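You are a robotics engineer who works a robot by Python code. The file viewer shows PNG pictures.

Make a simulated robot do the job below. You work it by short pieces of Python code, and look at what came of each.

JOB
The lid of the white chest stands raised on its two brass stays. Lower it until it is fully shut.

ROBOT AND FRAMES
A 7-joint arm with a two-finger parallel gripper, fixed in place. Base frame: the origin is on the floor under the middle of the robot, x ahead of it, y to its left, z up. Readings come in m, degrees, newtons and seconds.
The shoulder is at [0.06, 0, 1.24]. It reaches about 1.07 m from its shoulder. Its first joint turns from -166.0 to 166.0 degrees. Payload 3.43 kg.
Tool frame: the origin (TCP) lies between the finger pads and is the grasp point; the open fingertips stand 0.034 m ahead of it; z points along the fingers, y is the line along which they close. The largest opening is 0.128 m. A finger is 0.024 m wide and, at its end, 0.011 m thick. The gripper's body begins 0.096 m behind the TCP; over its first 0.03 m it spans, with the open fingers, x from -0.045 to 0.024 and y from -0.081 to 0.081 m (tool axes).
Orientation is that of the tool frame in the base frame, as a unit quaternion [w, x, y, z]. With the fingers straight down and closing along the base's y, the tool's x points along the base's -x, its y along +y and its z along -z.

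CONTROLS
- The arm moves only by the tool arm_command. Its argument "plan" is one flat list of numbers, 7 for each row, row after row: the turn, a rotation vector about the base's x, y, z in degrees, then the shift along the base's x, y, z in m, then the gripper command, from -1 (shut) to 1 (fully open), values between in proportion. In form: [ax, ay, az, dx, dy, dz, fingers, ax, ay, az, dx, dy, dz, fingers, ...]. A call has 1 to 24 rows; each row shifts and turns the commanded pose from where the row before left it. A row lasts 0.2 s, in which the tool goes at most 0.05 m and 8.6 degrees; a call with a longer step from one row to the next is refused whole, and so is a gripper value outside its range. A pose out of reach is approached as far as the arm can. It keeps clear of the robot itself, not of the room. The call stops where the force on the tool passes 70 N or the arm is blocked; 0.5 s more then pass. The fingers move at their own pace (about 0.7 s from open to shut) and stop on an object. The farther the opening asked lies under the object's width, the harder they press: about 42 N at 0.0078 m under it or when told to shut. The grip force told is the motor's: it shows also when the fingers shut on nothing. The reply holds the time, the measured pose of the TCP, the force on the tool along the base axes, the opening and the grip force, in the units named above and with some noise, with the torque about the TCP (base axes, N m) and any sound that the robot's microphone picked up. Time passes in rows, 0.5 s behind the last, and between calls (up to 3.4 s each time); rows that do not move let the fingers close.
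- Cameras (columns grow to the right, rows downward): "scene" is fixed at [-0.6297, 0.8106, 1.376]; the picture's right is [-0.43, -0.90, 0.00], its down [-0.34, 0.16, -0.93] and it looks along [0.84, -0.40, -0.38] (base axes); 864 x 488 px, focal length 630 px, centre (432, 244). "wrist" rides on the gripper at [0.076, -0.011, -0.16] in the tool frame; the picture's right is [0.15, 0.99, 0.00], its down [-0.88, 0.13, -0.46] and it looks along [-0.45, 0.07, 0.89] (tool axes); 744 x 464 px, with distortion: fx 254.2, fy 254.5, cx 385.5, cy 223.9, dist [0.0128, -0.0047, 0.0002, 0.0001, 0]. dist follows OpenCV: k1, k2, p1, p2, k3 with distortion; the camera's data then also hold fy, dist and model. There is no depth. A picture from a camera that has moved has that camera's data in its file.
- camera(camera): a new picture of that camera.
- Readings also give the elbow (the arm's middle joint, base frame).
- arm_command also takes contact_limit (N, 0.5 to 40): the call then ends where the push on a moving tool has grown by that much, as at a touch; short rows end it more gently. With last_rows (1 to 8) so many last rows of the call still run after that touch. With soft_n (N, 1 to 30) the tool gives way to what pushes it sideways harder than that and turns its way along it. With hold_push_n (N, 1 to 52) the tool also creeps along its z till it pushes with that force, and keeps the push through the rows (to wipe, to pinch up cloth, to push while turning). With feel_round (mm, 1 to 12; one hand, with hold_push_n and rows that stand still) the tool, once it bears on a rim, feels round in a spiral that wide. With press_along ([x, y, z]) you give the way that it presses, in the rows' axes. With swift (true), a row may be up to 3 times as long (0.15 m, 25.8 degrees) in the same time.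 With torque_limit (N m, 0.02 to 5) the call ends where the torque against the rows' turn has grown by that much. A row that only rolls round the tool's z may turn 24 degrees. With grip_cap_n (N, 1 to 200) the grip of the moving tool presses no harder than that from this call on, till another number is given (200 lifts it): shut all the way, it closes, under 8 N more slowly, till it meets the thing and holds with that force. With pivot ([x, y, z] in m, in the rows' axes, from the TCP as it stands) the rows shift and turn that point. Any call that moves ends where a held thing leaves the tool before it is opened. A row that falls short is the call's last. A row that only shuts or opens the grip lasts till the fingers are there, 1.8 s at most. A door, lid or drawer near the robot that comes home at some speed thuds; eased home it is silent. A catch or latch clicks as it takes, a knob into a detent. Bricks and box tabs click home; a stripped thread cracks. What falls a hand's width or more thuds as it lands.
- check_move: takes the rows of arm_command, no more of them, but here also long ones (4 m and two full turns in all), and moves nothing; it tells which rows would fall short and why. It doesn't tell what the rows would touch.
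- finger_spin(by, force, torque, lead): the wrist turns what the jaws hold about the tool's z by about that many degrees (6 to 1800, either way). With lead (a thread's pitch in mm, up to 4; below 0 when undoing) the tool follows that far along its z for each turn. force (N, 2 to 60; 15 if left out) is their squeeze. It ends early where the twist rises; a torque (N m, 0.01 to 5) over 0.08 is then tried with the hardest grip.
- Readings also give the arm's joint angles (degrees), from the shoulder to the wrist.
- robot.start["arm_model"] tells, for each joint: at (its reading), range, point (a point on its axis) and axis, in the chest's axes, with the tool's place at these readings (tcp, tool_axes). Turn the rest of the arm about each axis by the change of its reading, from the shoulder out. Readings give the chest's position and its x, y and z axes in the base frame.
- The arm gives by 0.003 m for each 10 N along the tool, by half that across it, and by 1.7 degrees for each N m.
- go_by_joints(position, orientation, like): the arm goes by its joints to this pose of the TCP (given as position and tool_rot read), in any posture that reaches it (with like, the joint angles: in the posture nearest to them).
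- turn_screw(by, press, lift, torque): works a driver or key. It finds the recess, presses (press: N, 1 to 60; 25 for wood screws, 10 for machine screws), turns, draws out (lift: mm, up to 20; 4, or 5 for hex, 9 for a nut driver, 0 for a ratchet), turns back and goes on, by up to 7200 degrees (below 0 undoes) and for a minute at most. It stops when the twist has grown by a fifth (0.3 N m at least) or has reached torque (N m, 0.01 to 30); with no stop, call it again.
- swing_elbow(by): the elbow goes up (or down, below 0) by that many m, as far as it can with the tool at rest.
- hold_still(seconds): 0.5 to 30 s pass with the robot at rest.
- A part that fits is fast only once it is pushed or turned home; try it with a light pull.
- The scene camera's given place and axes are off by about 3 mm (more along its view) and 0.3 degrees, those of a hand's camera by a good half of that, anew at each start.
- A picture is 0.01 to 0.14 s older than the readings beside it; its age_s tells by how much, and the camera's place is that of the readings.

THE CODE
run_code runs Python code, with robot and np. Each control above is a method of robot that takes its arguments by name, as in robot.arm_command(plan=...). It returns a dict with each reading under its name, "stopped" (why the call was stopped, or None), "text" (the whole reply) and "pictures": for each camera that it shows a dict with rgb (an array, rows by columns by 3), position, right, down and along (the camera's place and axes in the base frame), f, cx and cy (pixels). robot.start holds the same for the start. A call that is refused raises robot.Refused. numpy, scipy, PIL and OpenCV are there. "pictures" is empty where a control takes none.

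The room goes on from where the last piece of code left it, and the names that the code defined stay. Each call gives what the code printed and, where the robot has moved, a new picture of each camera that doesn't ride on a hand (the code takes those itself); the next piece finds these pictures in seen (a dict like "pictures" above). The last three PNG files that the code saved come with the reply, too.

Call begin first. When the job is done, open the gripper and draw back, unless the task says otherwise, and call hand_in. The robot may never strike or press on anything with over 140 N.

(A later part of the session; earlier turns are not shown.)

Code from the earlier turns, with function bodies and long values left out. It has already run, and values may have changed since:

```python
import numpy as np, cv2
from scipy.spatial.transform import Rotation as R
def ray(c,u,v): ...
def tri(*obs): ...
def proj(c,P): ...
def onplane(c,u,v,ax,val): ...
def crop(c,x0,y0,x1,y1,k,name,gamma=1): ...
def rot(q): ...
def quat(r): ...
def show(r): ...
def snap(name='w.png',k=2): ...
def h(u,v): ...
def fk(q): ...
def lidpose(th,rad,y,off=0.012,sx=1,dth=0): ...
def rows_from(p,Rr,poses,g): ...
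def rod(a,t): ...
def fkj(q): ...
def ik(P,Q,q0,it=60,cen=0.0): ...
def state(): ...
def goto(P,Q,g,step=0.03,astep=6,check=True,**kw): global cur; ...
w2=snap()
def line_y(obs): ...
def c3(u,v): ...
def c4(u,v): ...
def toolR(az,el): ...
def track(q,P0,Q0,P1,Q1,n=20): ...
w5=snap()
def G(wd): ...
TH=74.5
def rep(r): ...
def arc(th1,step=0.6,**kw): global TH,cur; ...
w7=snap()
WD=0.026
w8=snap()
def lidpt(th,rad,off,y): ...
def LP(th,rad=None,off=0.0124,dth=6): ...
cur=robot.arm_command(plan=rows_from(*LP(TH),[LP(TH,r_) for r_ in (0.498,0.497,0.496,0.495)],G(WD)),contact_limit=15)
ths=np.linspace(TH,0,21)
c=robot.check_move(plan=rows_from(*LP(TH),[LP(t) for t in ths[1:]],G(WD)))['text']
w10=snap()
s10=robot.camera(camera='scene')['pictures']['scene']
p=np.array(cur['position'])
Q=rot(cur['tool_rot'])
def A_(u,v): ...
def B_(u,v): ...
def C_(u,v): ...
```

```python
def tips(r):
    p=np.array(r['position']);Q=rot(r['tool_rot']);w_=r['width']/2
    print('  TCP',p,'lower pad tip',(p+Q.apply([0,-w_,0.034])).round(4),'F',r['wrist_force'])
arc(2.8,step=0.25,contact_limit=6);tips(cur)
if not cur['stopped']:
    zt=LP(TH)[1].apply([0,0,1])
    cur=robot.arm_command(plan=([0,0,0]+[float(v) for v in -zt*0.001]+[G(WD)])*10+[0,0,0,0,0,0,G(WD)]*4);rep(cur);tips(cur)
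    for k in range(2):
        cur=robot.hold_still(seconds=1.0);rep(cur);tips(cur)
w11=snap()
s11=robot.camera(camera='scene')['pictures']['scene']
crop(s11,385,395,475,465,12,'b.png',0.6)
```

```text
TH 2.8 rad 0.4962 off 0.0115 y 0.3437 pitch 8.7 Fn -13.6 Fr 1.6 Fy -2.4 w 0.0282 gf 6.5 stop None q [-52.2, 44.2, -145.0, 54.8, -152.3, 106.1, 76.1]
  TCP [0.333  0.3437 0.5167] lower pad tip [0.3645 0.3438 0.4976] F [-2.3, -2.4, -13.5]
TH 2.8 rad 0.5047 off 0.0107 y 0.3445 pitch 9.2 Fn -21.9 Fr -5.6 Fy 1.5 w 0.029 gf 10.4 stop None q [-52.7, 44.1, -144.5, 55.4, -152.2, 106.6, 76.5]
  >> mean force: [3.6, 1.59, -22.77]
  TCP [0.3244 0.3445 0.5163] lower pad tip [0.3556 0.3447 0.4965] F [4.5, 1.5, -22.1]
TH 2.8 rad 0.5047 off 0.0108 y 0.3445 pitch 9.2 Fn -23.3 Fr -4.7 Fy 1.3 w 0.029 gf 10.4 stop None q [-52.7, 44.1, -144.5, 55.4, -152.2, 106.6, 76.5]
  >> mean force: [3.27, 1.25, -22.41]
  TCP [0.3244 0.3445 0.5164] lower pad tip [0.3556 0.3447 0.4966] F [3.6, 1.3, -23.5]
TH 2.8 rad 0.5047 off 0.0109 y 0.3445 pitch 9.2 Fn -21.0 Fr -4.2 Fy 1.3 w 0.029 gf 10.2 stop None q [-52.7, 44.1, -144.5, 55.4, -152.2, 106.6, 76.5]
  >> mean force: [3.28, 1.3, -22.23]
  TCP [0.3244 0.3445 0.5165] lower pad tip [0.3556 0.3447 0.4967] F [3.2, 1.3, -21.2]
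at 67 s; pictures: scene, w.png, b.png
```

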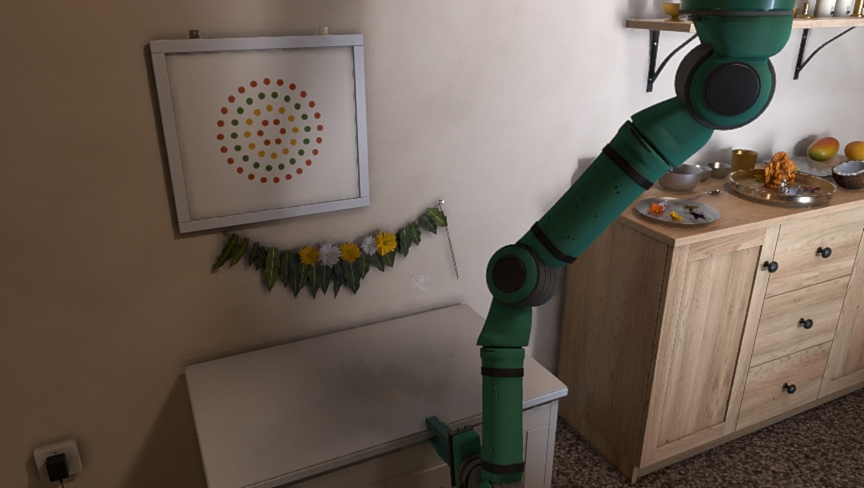

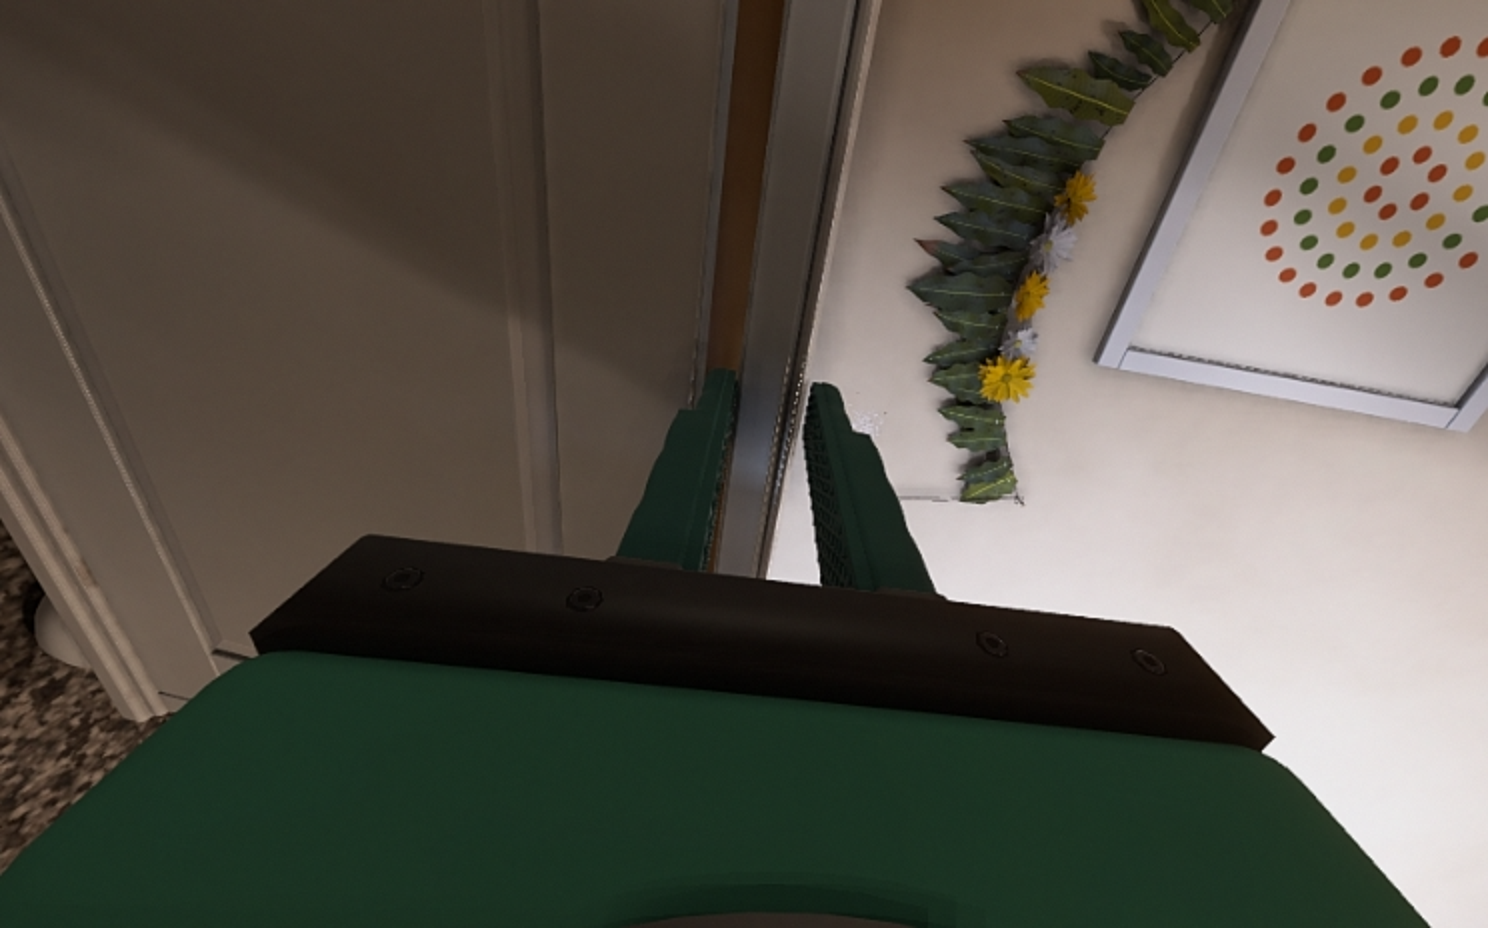

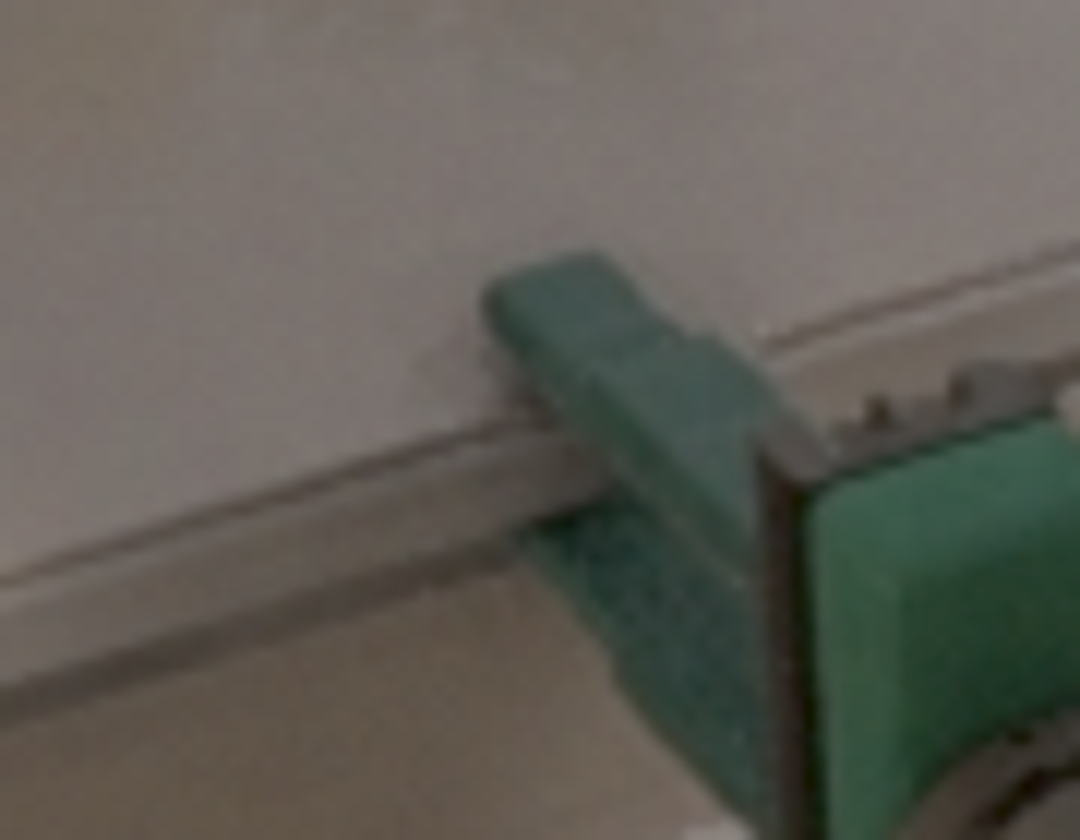

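```python
cur=robot.arm_command(plan=[0,0,0,-0.0008,0,-0.0002,G(WD)]*6+[0,0,0,0,0,0,G(WD)]*3);rep(cur);tips(cur)
cur=robot.arm_command(plan=[0,0,0,0,0,-0.001,G(WD)]*3+[0,0,0,0,0,0,G(WD)]*2);rep(cur);tips(cur)
cur=robot.arm_command(plan=[0,0.12,0,0,0,-0.0011,G(WD)]*0+[0,-0.12,0,0,0,-0.001,G(WD)]*9,contact_limit=6);rep(cur);tips(cur)
w12=snap()
s12=robot.camera(camera='scene')['pictures']['scene']
crop(s12,385,395,475,465,12,'b.png',0.6)
```

```text
TH 2.8 rad 0.5098 off 0.0100 y 0.3447 pitch 9.2 Fn -19.0 Fr -4.3 Fy 0.0 w 0.0284 gf 9.5 stop None q [-53.2, 43.8, -144.1, 55.3, -152.1, 106.9, 76.5]
  >> mean force: [3.0, -0.27, -18.95]
  TCP [0.3193 0.3447 0.5159] lower pad tip [0.3506 0.3449 0.4964] F [3.4, 0.0, -19.2]
TH 2.8 rad 0.5087 off 0.0096 y 0.3451 pitch 8.9 Fn -14.4 Fr -2.2 Fy -2.7 w 0.0279 gf 7.0 stop None q [-53.5, 43.5, -143.9, 54.5, -152.0, 106.8, 76.3]
  >> mean force: [0.9, -2.46, -13.75]
  TCP [0.3204 0.3451 0.5154] lower pad tip [0.3518 0.3453 0.4963] F [1.5, -2.7, -14.5]
TH 2.8 rad 0.5097 off 0.0010 y 0.3443 pitch 8.0 Fn -13.2 Fr 0.4 Fy -0.8 w 0.0281 gf 6.1 stop None q [-55.7, 41.4, -142.9, 49.5, -151.9, 105.3, 75.7]
  TCP [0.319  0.3443 0.5069] lower pad tip [0.3507 0.3444 0.4883] F [-1.0, -0.8, -13.2]
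at 72 s; pictures: scene, w.png, b.png
```

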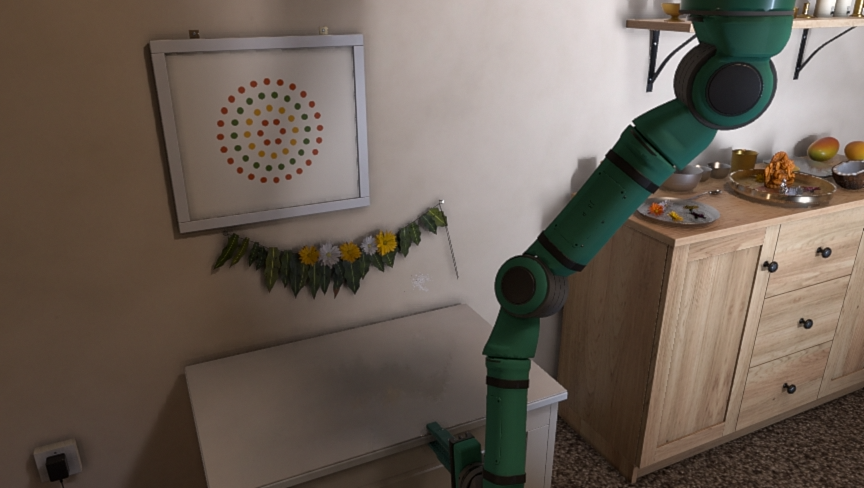

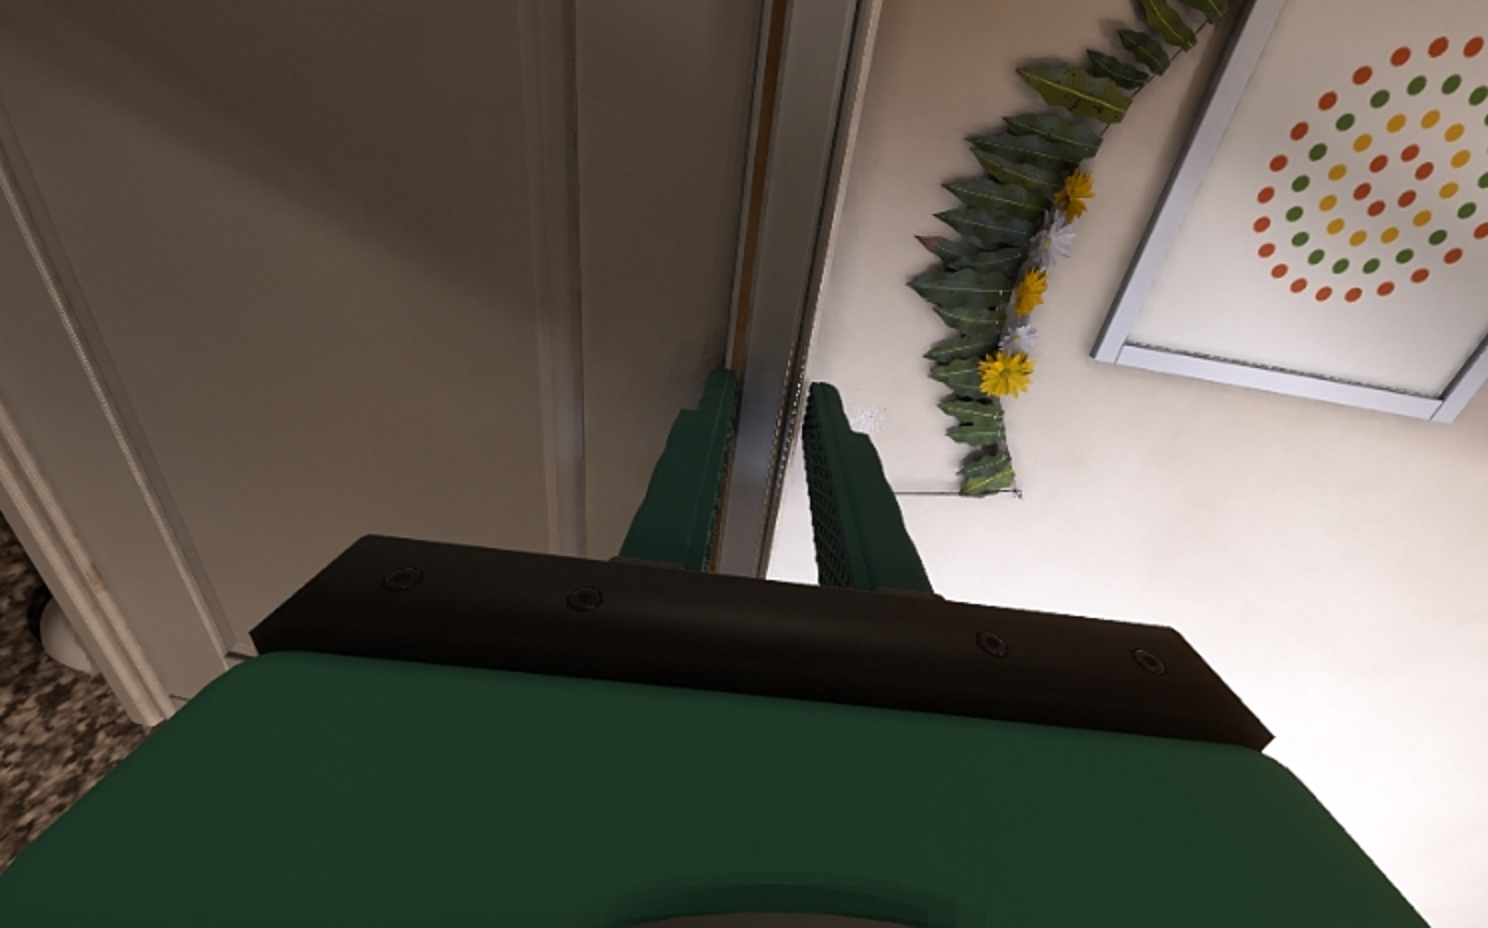

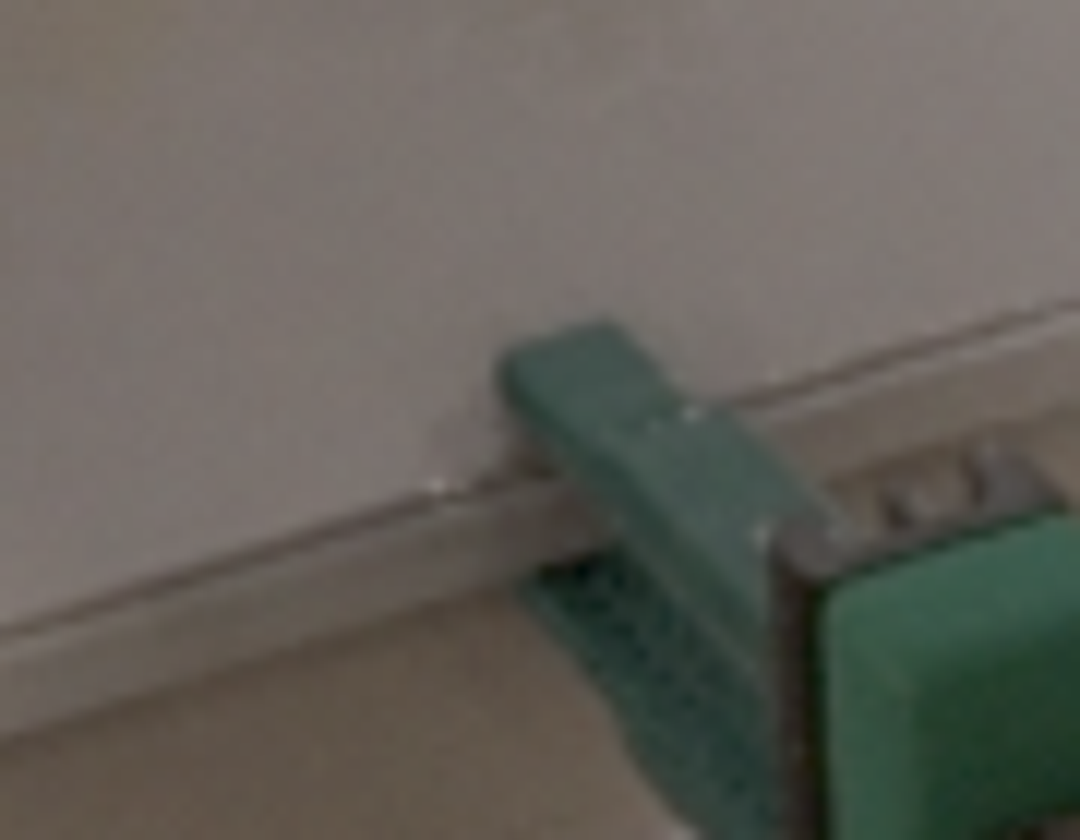

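```python
for k in range(8):
    cur=robot.arm_command(plan=[0,0,0,-0.00002,0,-0.0006,G(WD)]*4+[0,0,0,0,0,0,G(WD)]*2);rep(cur);tips(cur)
    if cur['stopped'] or cur['wrist_force'][2]>-2.5: break
w13=snap()
```

```text
TH 2.8 rad 0.5093 off -0.0024 y 0.3442 pitch 8.2 Fn -13.5 Fr -0.5 Fy -0.1 w 0.0281 gf 7.2 stop None q [-56.0, 41.1, -142.7, 48.7, -151.9, 104.9, 75.6]
  >> mean force: [-0.17, 0.41, -13.82]
  TCP [0.3192 0.3442 0.5035] lower pad tip [0.3508 0.3443 0.4847] F [-0.2, -0.1, -13.5]
TH 2.8 rad 0.5093 off -0.0027 y 0.3456 pitch 7.9 Fn -5.5 Fr 1.7 Fy -0.1 w 0.0268 gf 2.8 stop None q [-56.5, 40.7, -142.6, 47.8, -151.9, 104.7, 75.5]
  >> mean force: [-0.38, -0.86, -6.4]
  TCP [0.3192 0.3456 0.5032] lower pad tip [0.351  0.3457 0.4853] F [-2.0, -0.1, -5.4]
TH 2.8 rad 0.5093 off -0.0049 y 0.3443 pitch 7.4 Fn 3.0 Fr -0.7 Fy -0.6 w 0.0269 gf 1.6 stop None q [-57.3, 40.1, -142.2, 46.2, -151.9, 104.4, 75.2]
  >> mean force: [0.42, -0.99, 2.86]
  TCP [0.3191 0.3443 0.501 ] lower pad tip [0.3511 0.3443 0.4833] F [0.8, -0.6, 3.0]
at 76 s; pictures: scene, w.png
```

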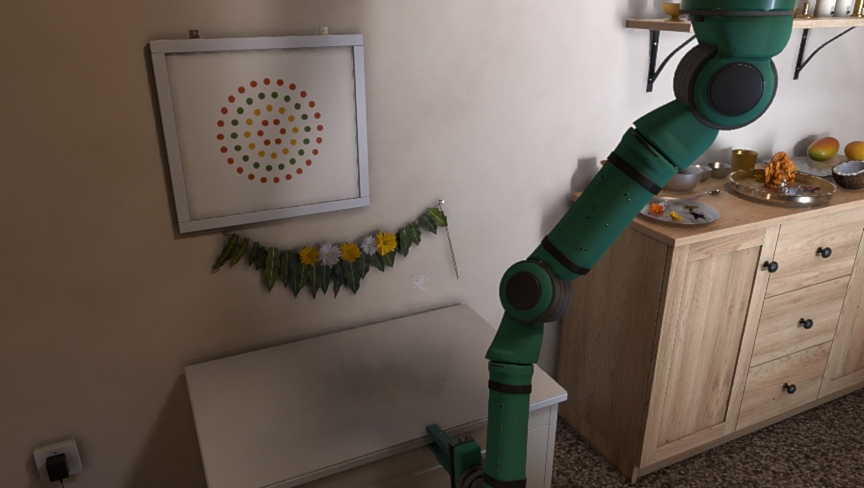

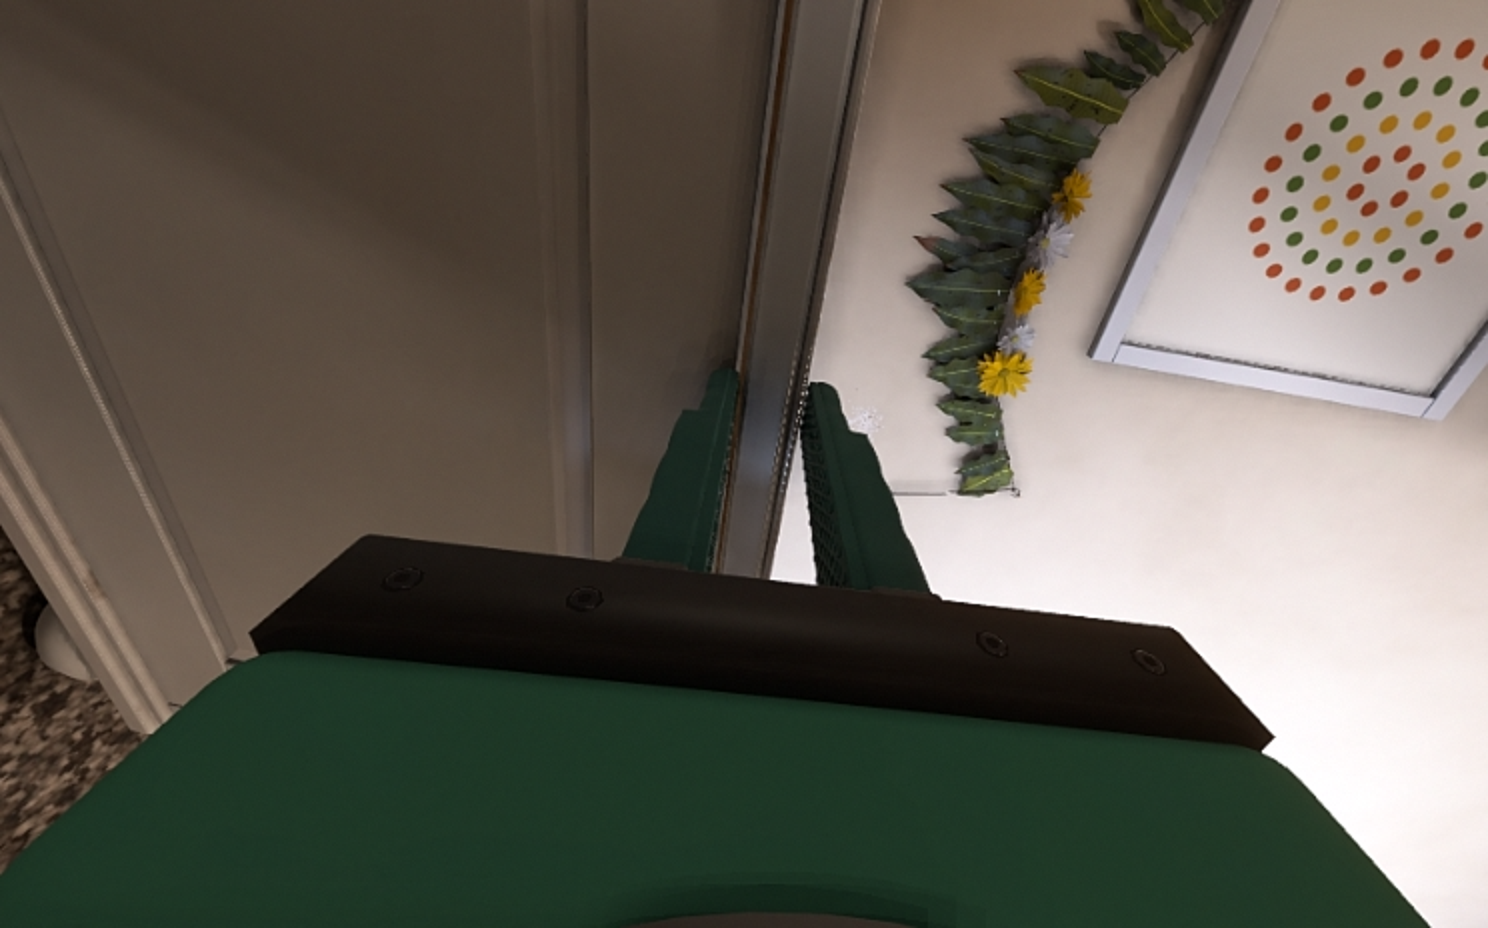

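```python
crop(w13,350,0,450,200,7,'a.png',0.6)
for k in range(4):
    cur=robot.arm_command(plan=[0,0,0,0,0,-0.0006,G(WD)]*3+[0,0,0,0,0,0,G(WD)]*3);rep(cur);tips(cur)
    if cur['stopped'] or cur['wrist_force'][2]>13: break
w14=robot.camera(camera='wrist')['pictures']['wrist']
crop(w14,350,0,450,200,7,'b.png',0.6)
```

```text
TH 2.8 rad 0.5104 off -0.0047 y 0.3466 pitch 6.9 Fn 6.9 Fr 2.0 Fy -2.0 w 0.0273 gf 3.6 stop None q [-57.9, 39.7, -141.9, 44.9, -151.8, 104.2, 75.0]
  >> mean force: [-1.22, -2.26, 7.54]
  TCP [0.318  0.3466 0.5012] lower pad tip [0.3501 0.3467 0.4835] F [-1.7, -2.0, 7.0]
TH 2.8 rad 0.5104 off -0.0050 y 0.3465 pitch 6.5 Fn 10.8 Fr -0.3 Fy -0.7 w 0.0275 gf 4.7 stop None q [-58.2, 39.5, -141.9, 44.4, -151.8, 104.1, 74.9]
  >> mean force: [-0.56, -0.85, 10.62]
  TCP [0.318  0.3465 0.5009] lower pad tip [0.3502 0.3466 0.4834] F [0.8, -0.7, 10.8]
TH 2.8 rad 0.5096 off -0.0062 y 0.3454 pitch 6.2 Fn 14.8 Fr 3.0 Fy -0.3 w 0.0279 gf 6.1 stop None q [-58.5, 39.2, -141.8, 43.6, -151.8, 104.0, 74.8]
  >> mean force: [-1.16, -1.07, 13.8]
  TCP [0.3187 0.3454 0.4997] lower pad tip [0.351  0.3455 0.4822] F [-2.3, -0.3, 14.9]
at 80 s; pictures: scene, a.png, b.png
```

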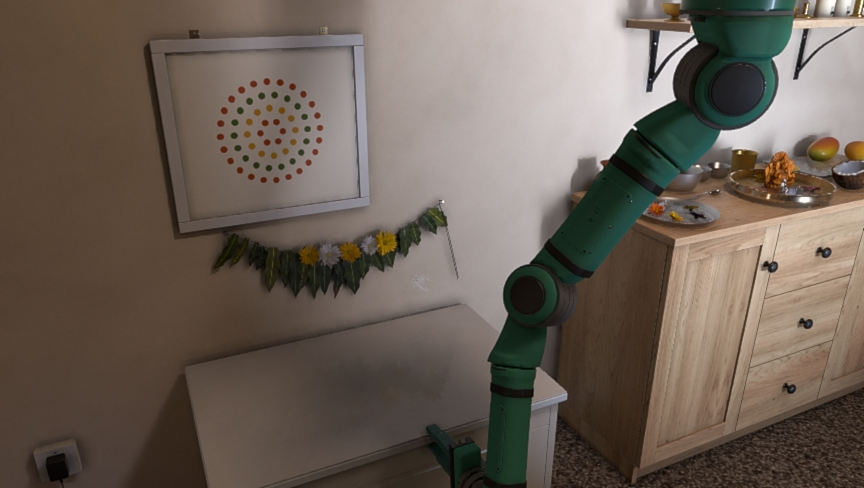

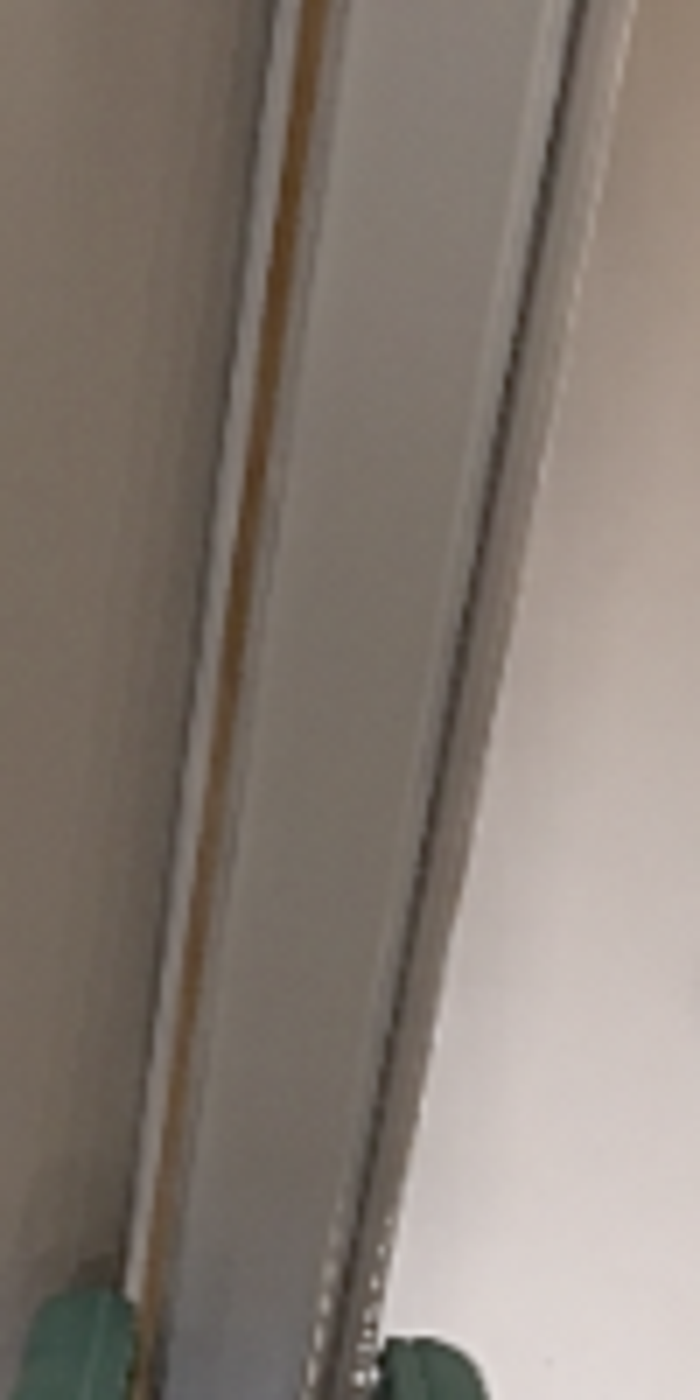

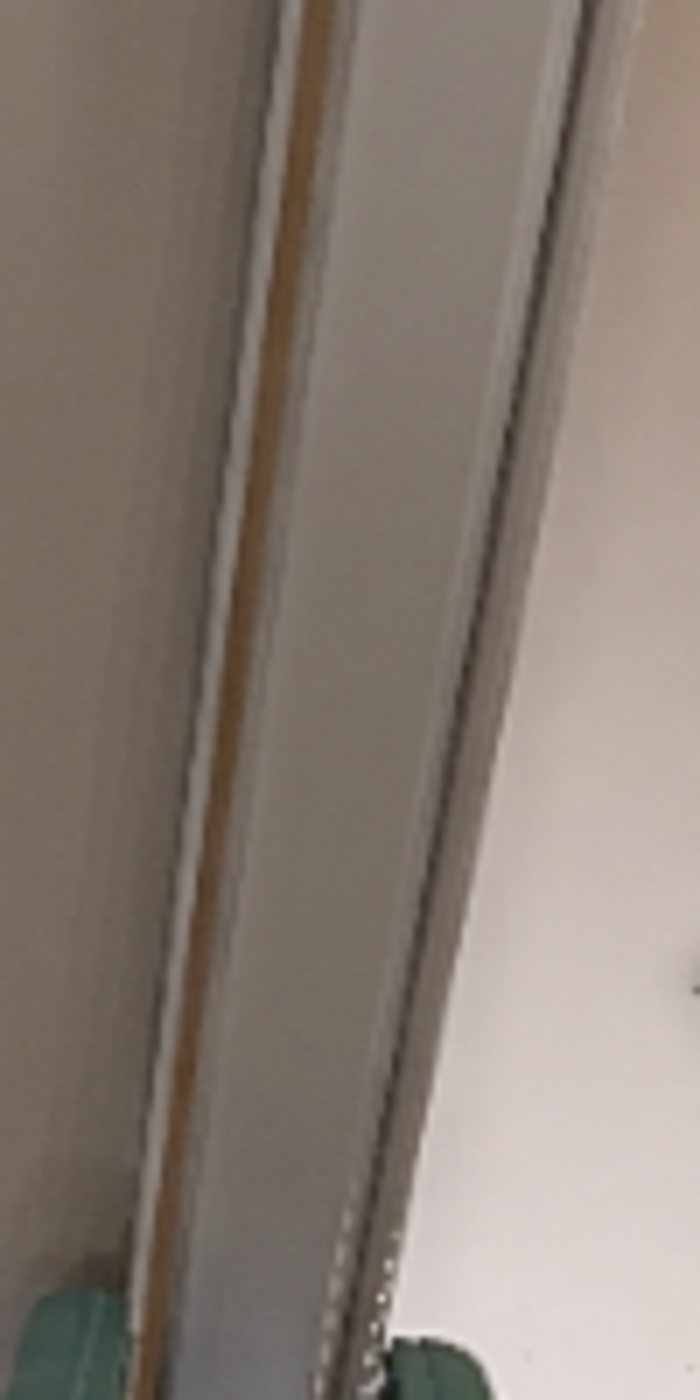

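```python
cur=robot.arm_command(plan=[0,0,0,0,0,0.001,G(WD)]*5+[0,0,0,0,0,0,G(0.06)]*4);rep(cur);tips(cur)
WD=0.06
cur=robot.arm_command(plan=[0,0,0,-0.005,0,0.0005,G(WD)]*12,contact_limit=6);rep(cur);tips(cur)
w15=snap()
p=np.array(cur['position']);Q=rot(cur['tool_rot'])
for yaw,yy in ((-20,0.16),(-25,0.2),(-15,0.2),(-30,0.18),(-20,0.23)):
    Q1=R.from_euler('z',yaw,degrees=True)*lidpose(2,0.5,0)[1];P1=np.array([0.27,yy,0.497])
    print(yaw,yy,robot.check_move(plan=rows_from(p,Q,[(P1,Q1)],G(WD)))['text'])
```

```text
TH 2.8 rad 0.5098 off -0.0052 y 0.3444 pitch 7.5 Fn 0.6 Fr 0.3 Fy 0.3 w 0.0598 gf 0.0 stop None q [-57.3, 40.0, -142.3, 46.1, -151.9, 104.2, 75.5]
  >> mean force: [0.41, 0.24, -0.18]
  TCP [0.3186 0.3444 0.5007] lower pad tip [0.3484 0.3446 0.4666] F [-0.3, 0.3, 0.6]
TH 2.8 rad 0.5699 off -0.0021 y 0.3463 pitch 7.5 Fn 0.6 Fr 0.1 Fy -0.6 w 0.0598 gf 0.1 stop None q [-64.1, 39.9, -139.3, 48.2, -147.3, 108.8, 77.6]
  TCP [0.2587 0.3463 0.5067] lower pad tip [0.2885 0.3465 0.4726] F [-0.1, -0.6, 0.6]
-20 0.16 would fall short: row 1 (row 1: joint 3, 6 at its end (1 is at the shoulder); short by 0.008 m and 1.0 degrees; another posture of the arm reaches the last pose)
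-25 0.2 every row is in reach
-15 0.2 every row is in reach
-30 0.18 every row is in reach
-20 0.23 every row is in reach
at 85 s; pictures: scene, w.png
```

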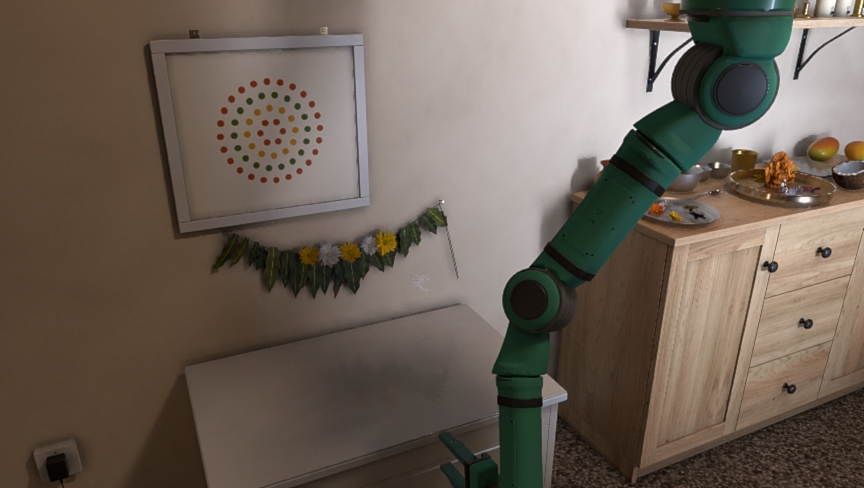

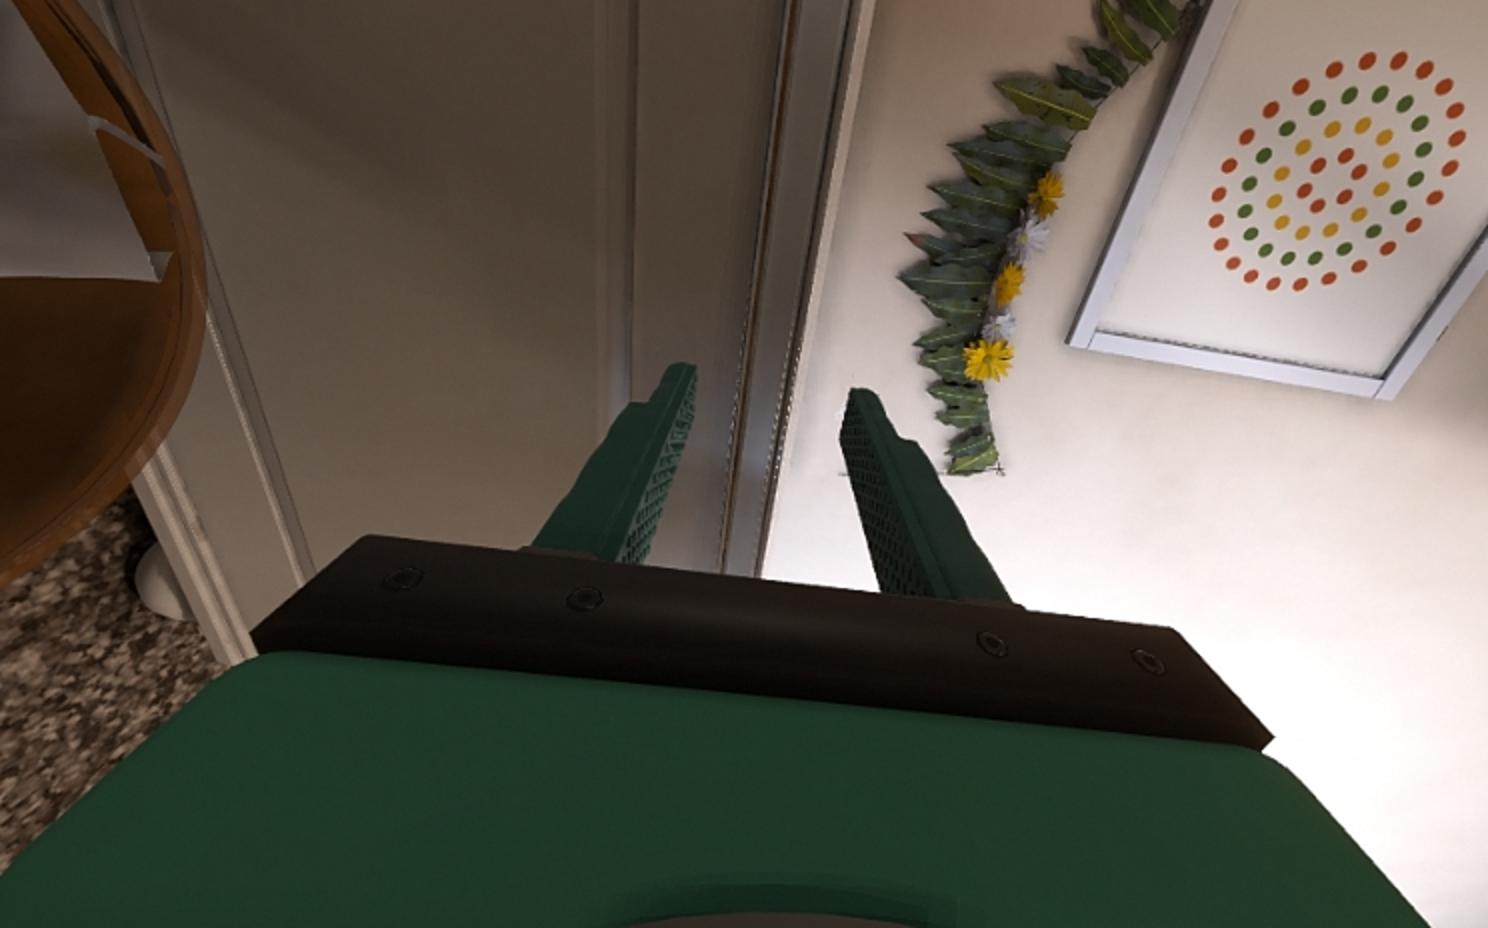

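```python
Q1=R.from_euler('z',-25,degrees=True)*lidpose(2,0.5,0)[1]
goto([0.275,0.2,0.492],Q1,G(0.06),step=0.012,astep=2,contact_limit=8)
w16=snap()
uv=proj(w16,[0.362,0.081,0.481]);print(uv,w16['position'])
u0,v0=int(uv[0]),int(uv[1])
crop(w16,u0-35,v0-40,u0+35,v0+40,14,'a.png',0.6)
```

```text
{'stopped': None, 'time_s': 91.1, 'position': [0.276, 0.1975, 0.4922], 'tool_rot': [0.585, 0.605, 0.391, 0.373], 'wrist_force': [0.5, -0.1, -0.4], 'wrist_torque': [-0.03, -0.06, -0.01], 'width': 0.0598, 'gripper_force': 0.0, 'joint angles': [-54.9, 31.9, -135.4, 40.6, -138.2, 114.5, 84.1], 'elbow': [0.1566, 0.1852, 0.8549]}
  >> joints allow a turn about the tool's z of: [90.0, -260.0]
[373.19023037 221.42658807] [0.1618 0.3311 0.4856]
at 91 s; pictures: scene, w.png, a.png
```

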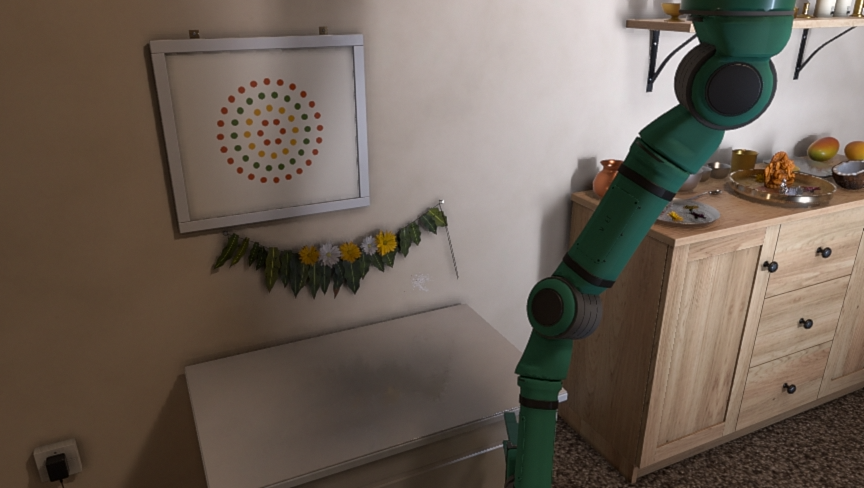

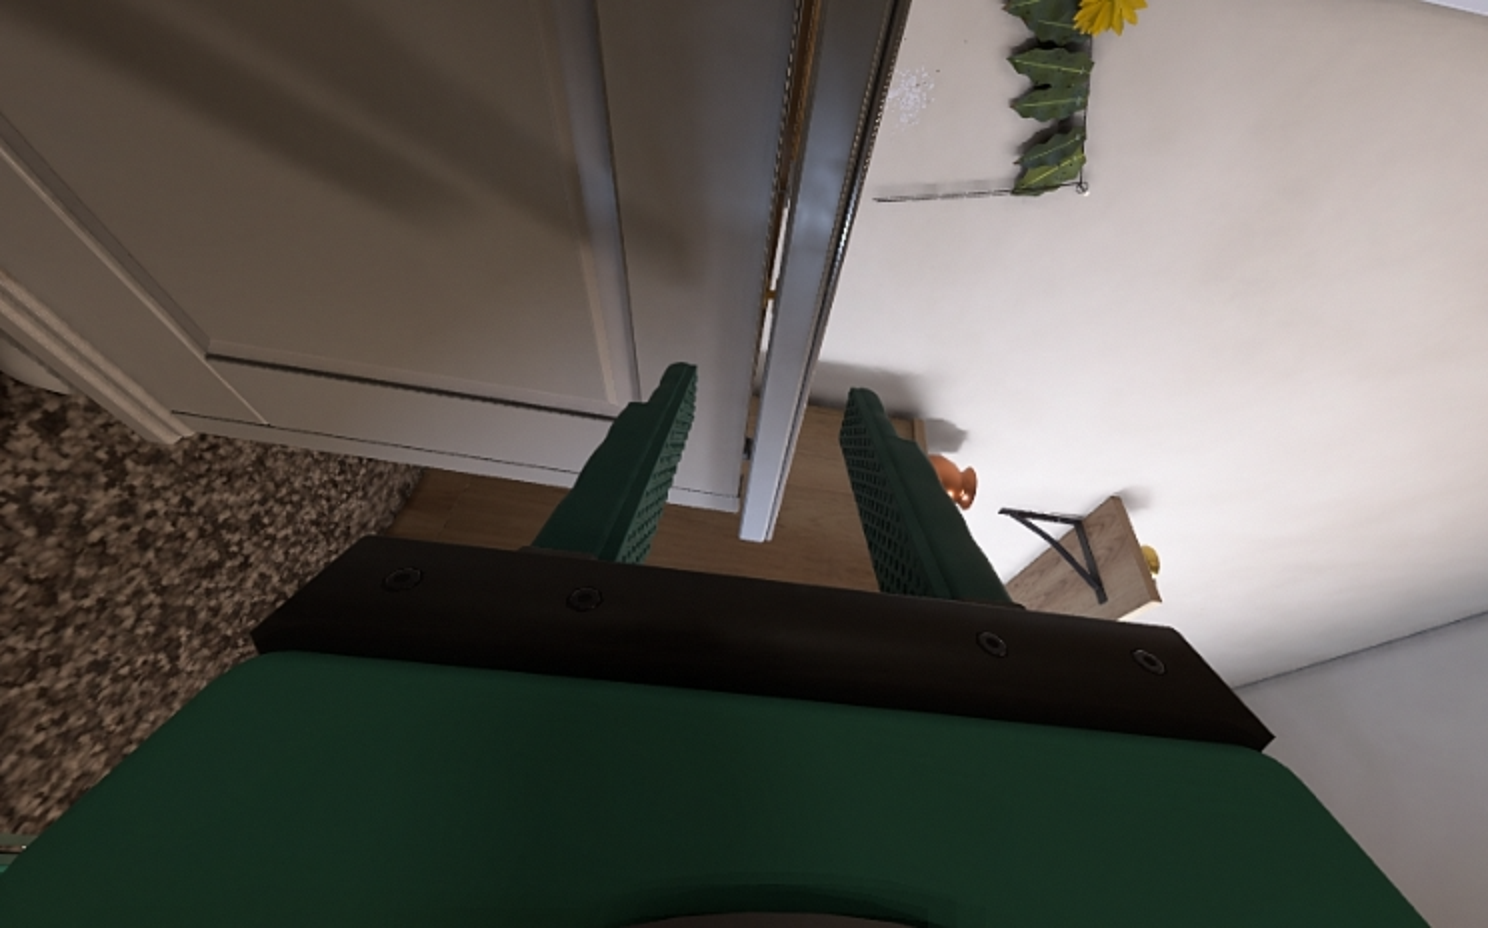

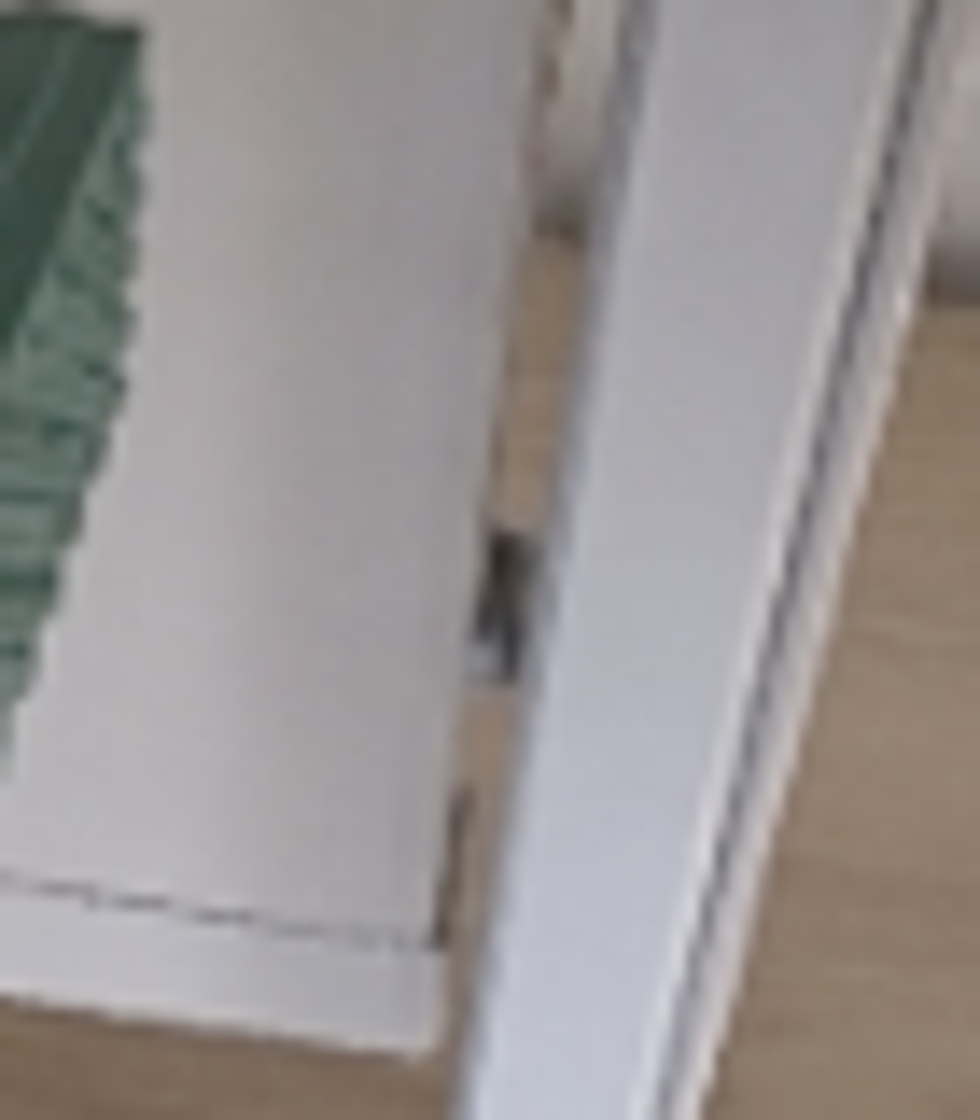

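```python
goto([0.25,0.34,0.56],lidpose(18,0.5,0)[1],1,step=0.015,astep=3,contact_limit=10)
goto([0.28,0.40,0.88],lidpose(65,0.5,0)[1],1,step=0.025,astep=4)
w17=snap()
```

```text
{'stopped': None, 'time_s': 97.9, 'position': [0.2501, 0.3415, 0.561], 'tool_rot': [0.419, 0.573, 0.568, 0.416], 'wrist_force': [0.3, 0.0, -0.5], 'wrist_torque': [0.02, 0.01, -0.01], 'width': 0.1281, 'gripper_force': 0.1, 'joint angles': [-56.5, 53.7, -145.3, 76.2, -138.6, 110.6, 85.9], 'elbow': [0.2225, 0.2855, 0.9579]}
  >> joints allow a turn about the tool's z of: [90.0, -260.0]
{'stopped': None, 'time_s': 101.2, 'position': [0.2788, 0.4001, 0.881], 'tool_rot': [0.151, 0.688, 0.693, 0.154], 'wrist_force': [-0.1, 0.1, 0.4], 'wrist_torque': [0.03, 0.01, 0.0], 'width': 0.1281, 'gripper_force': 0.0, 'joint angles': [-20.2, 95.6, -114.9, 128.1, -114.1, 88.7, 61.8], 'elbow': [0.4556, 0.185, 1.2637]}
  >> joints allow a turn about the tool's z of: [120.0, -230.0]
at 101 s; pictures: scene, w.png
```

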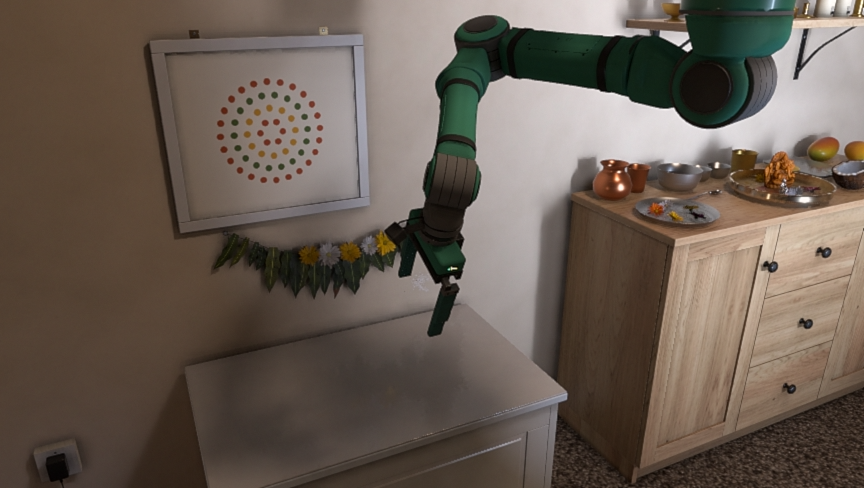

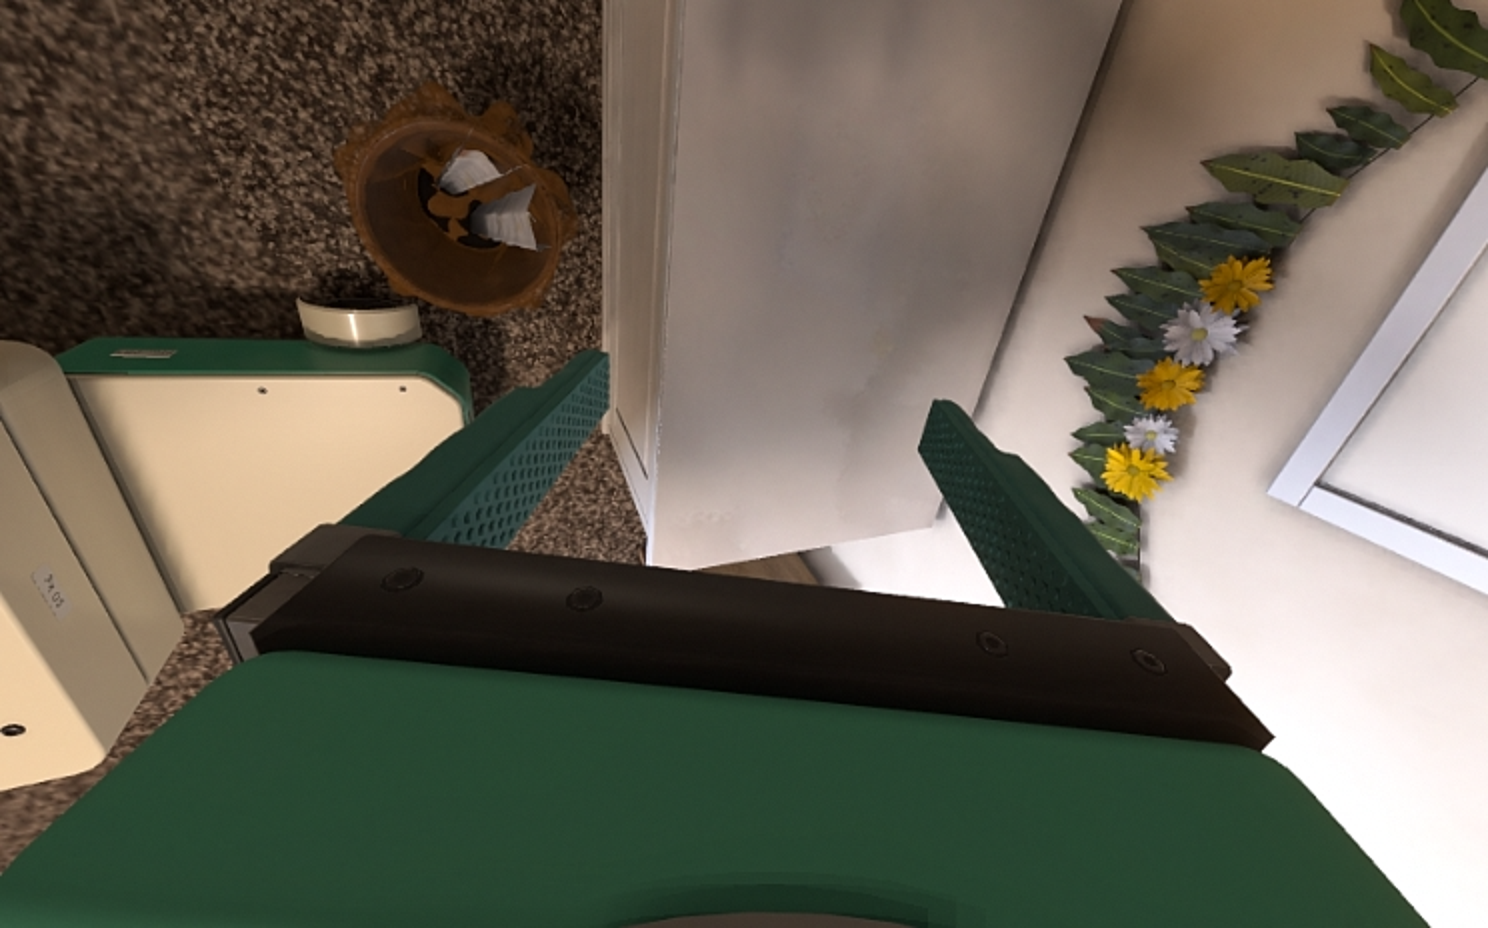

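Request:
hand_in()

```text
Handed in.
```

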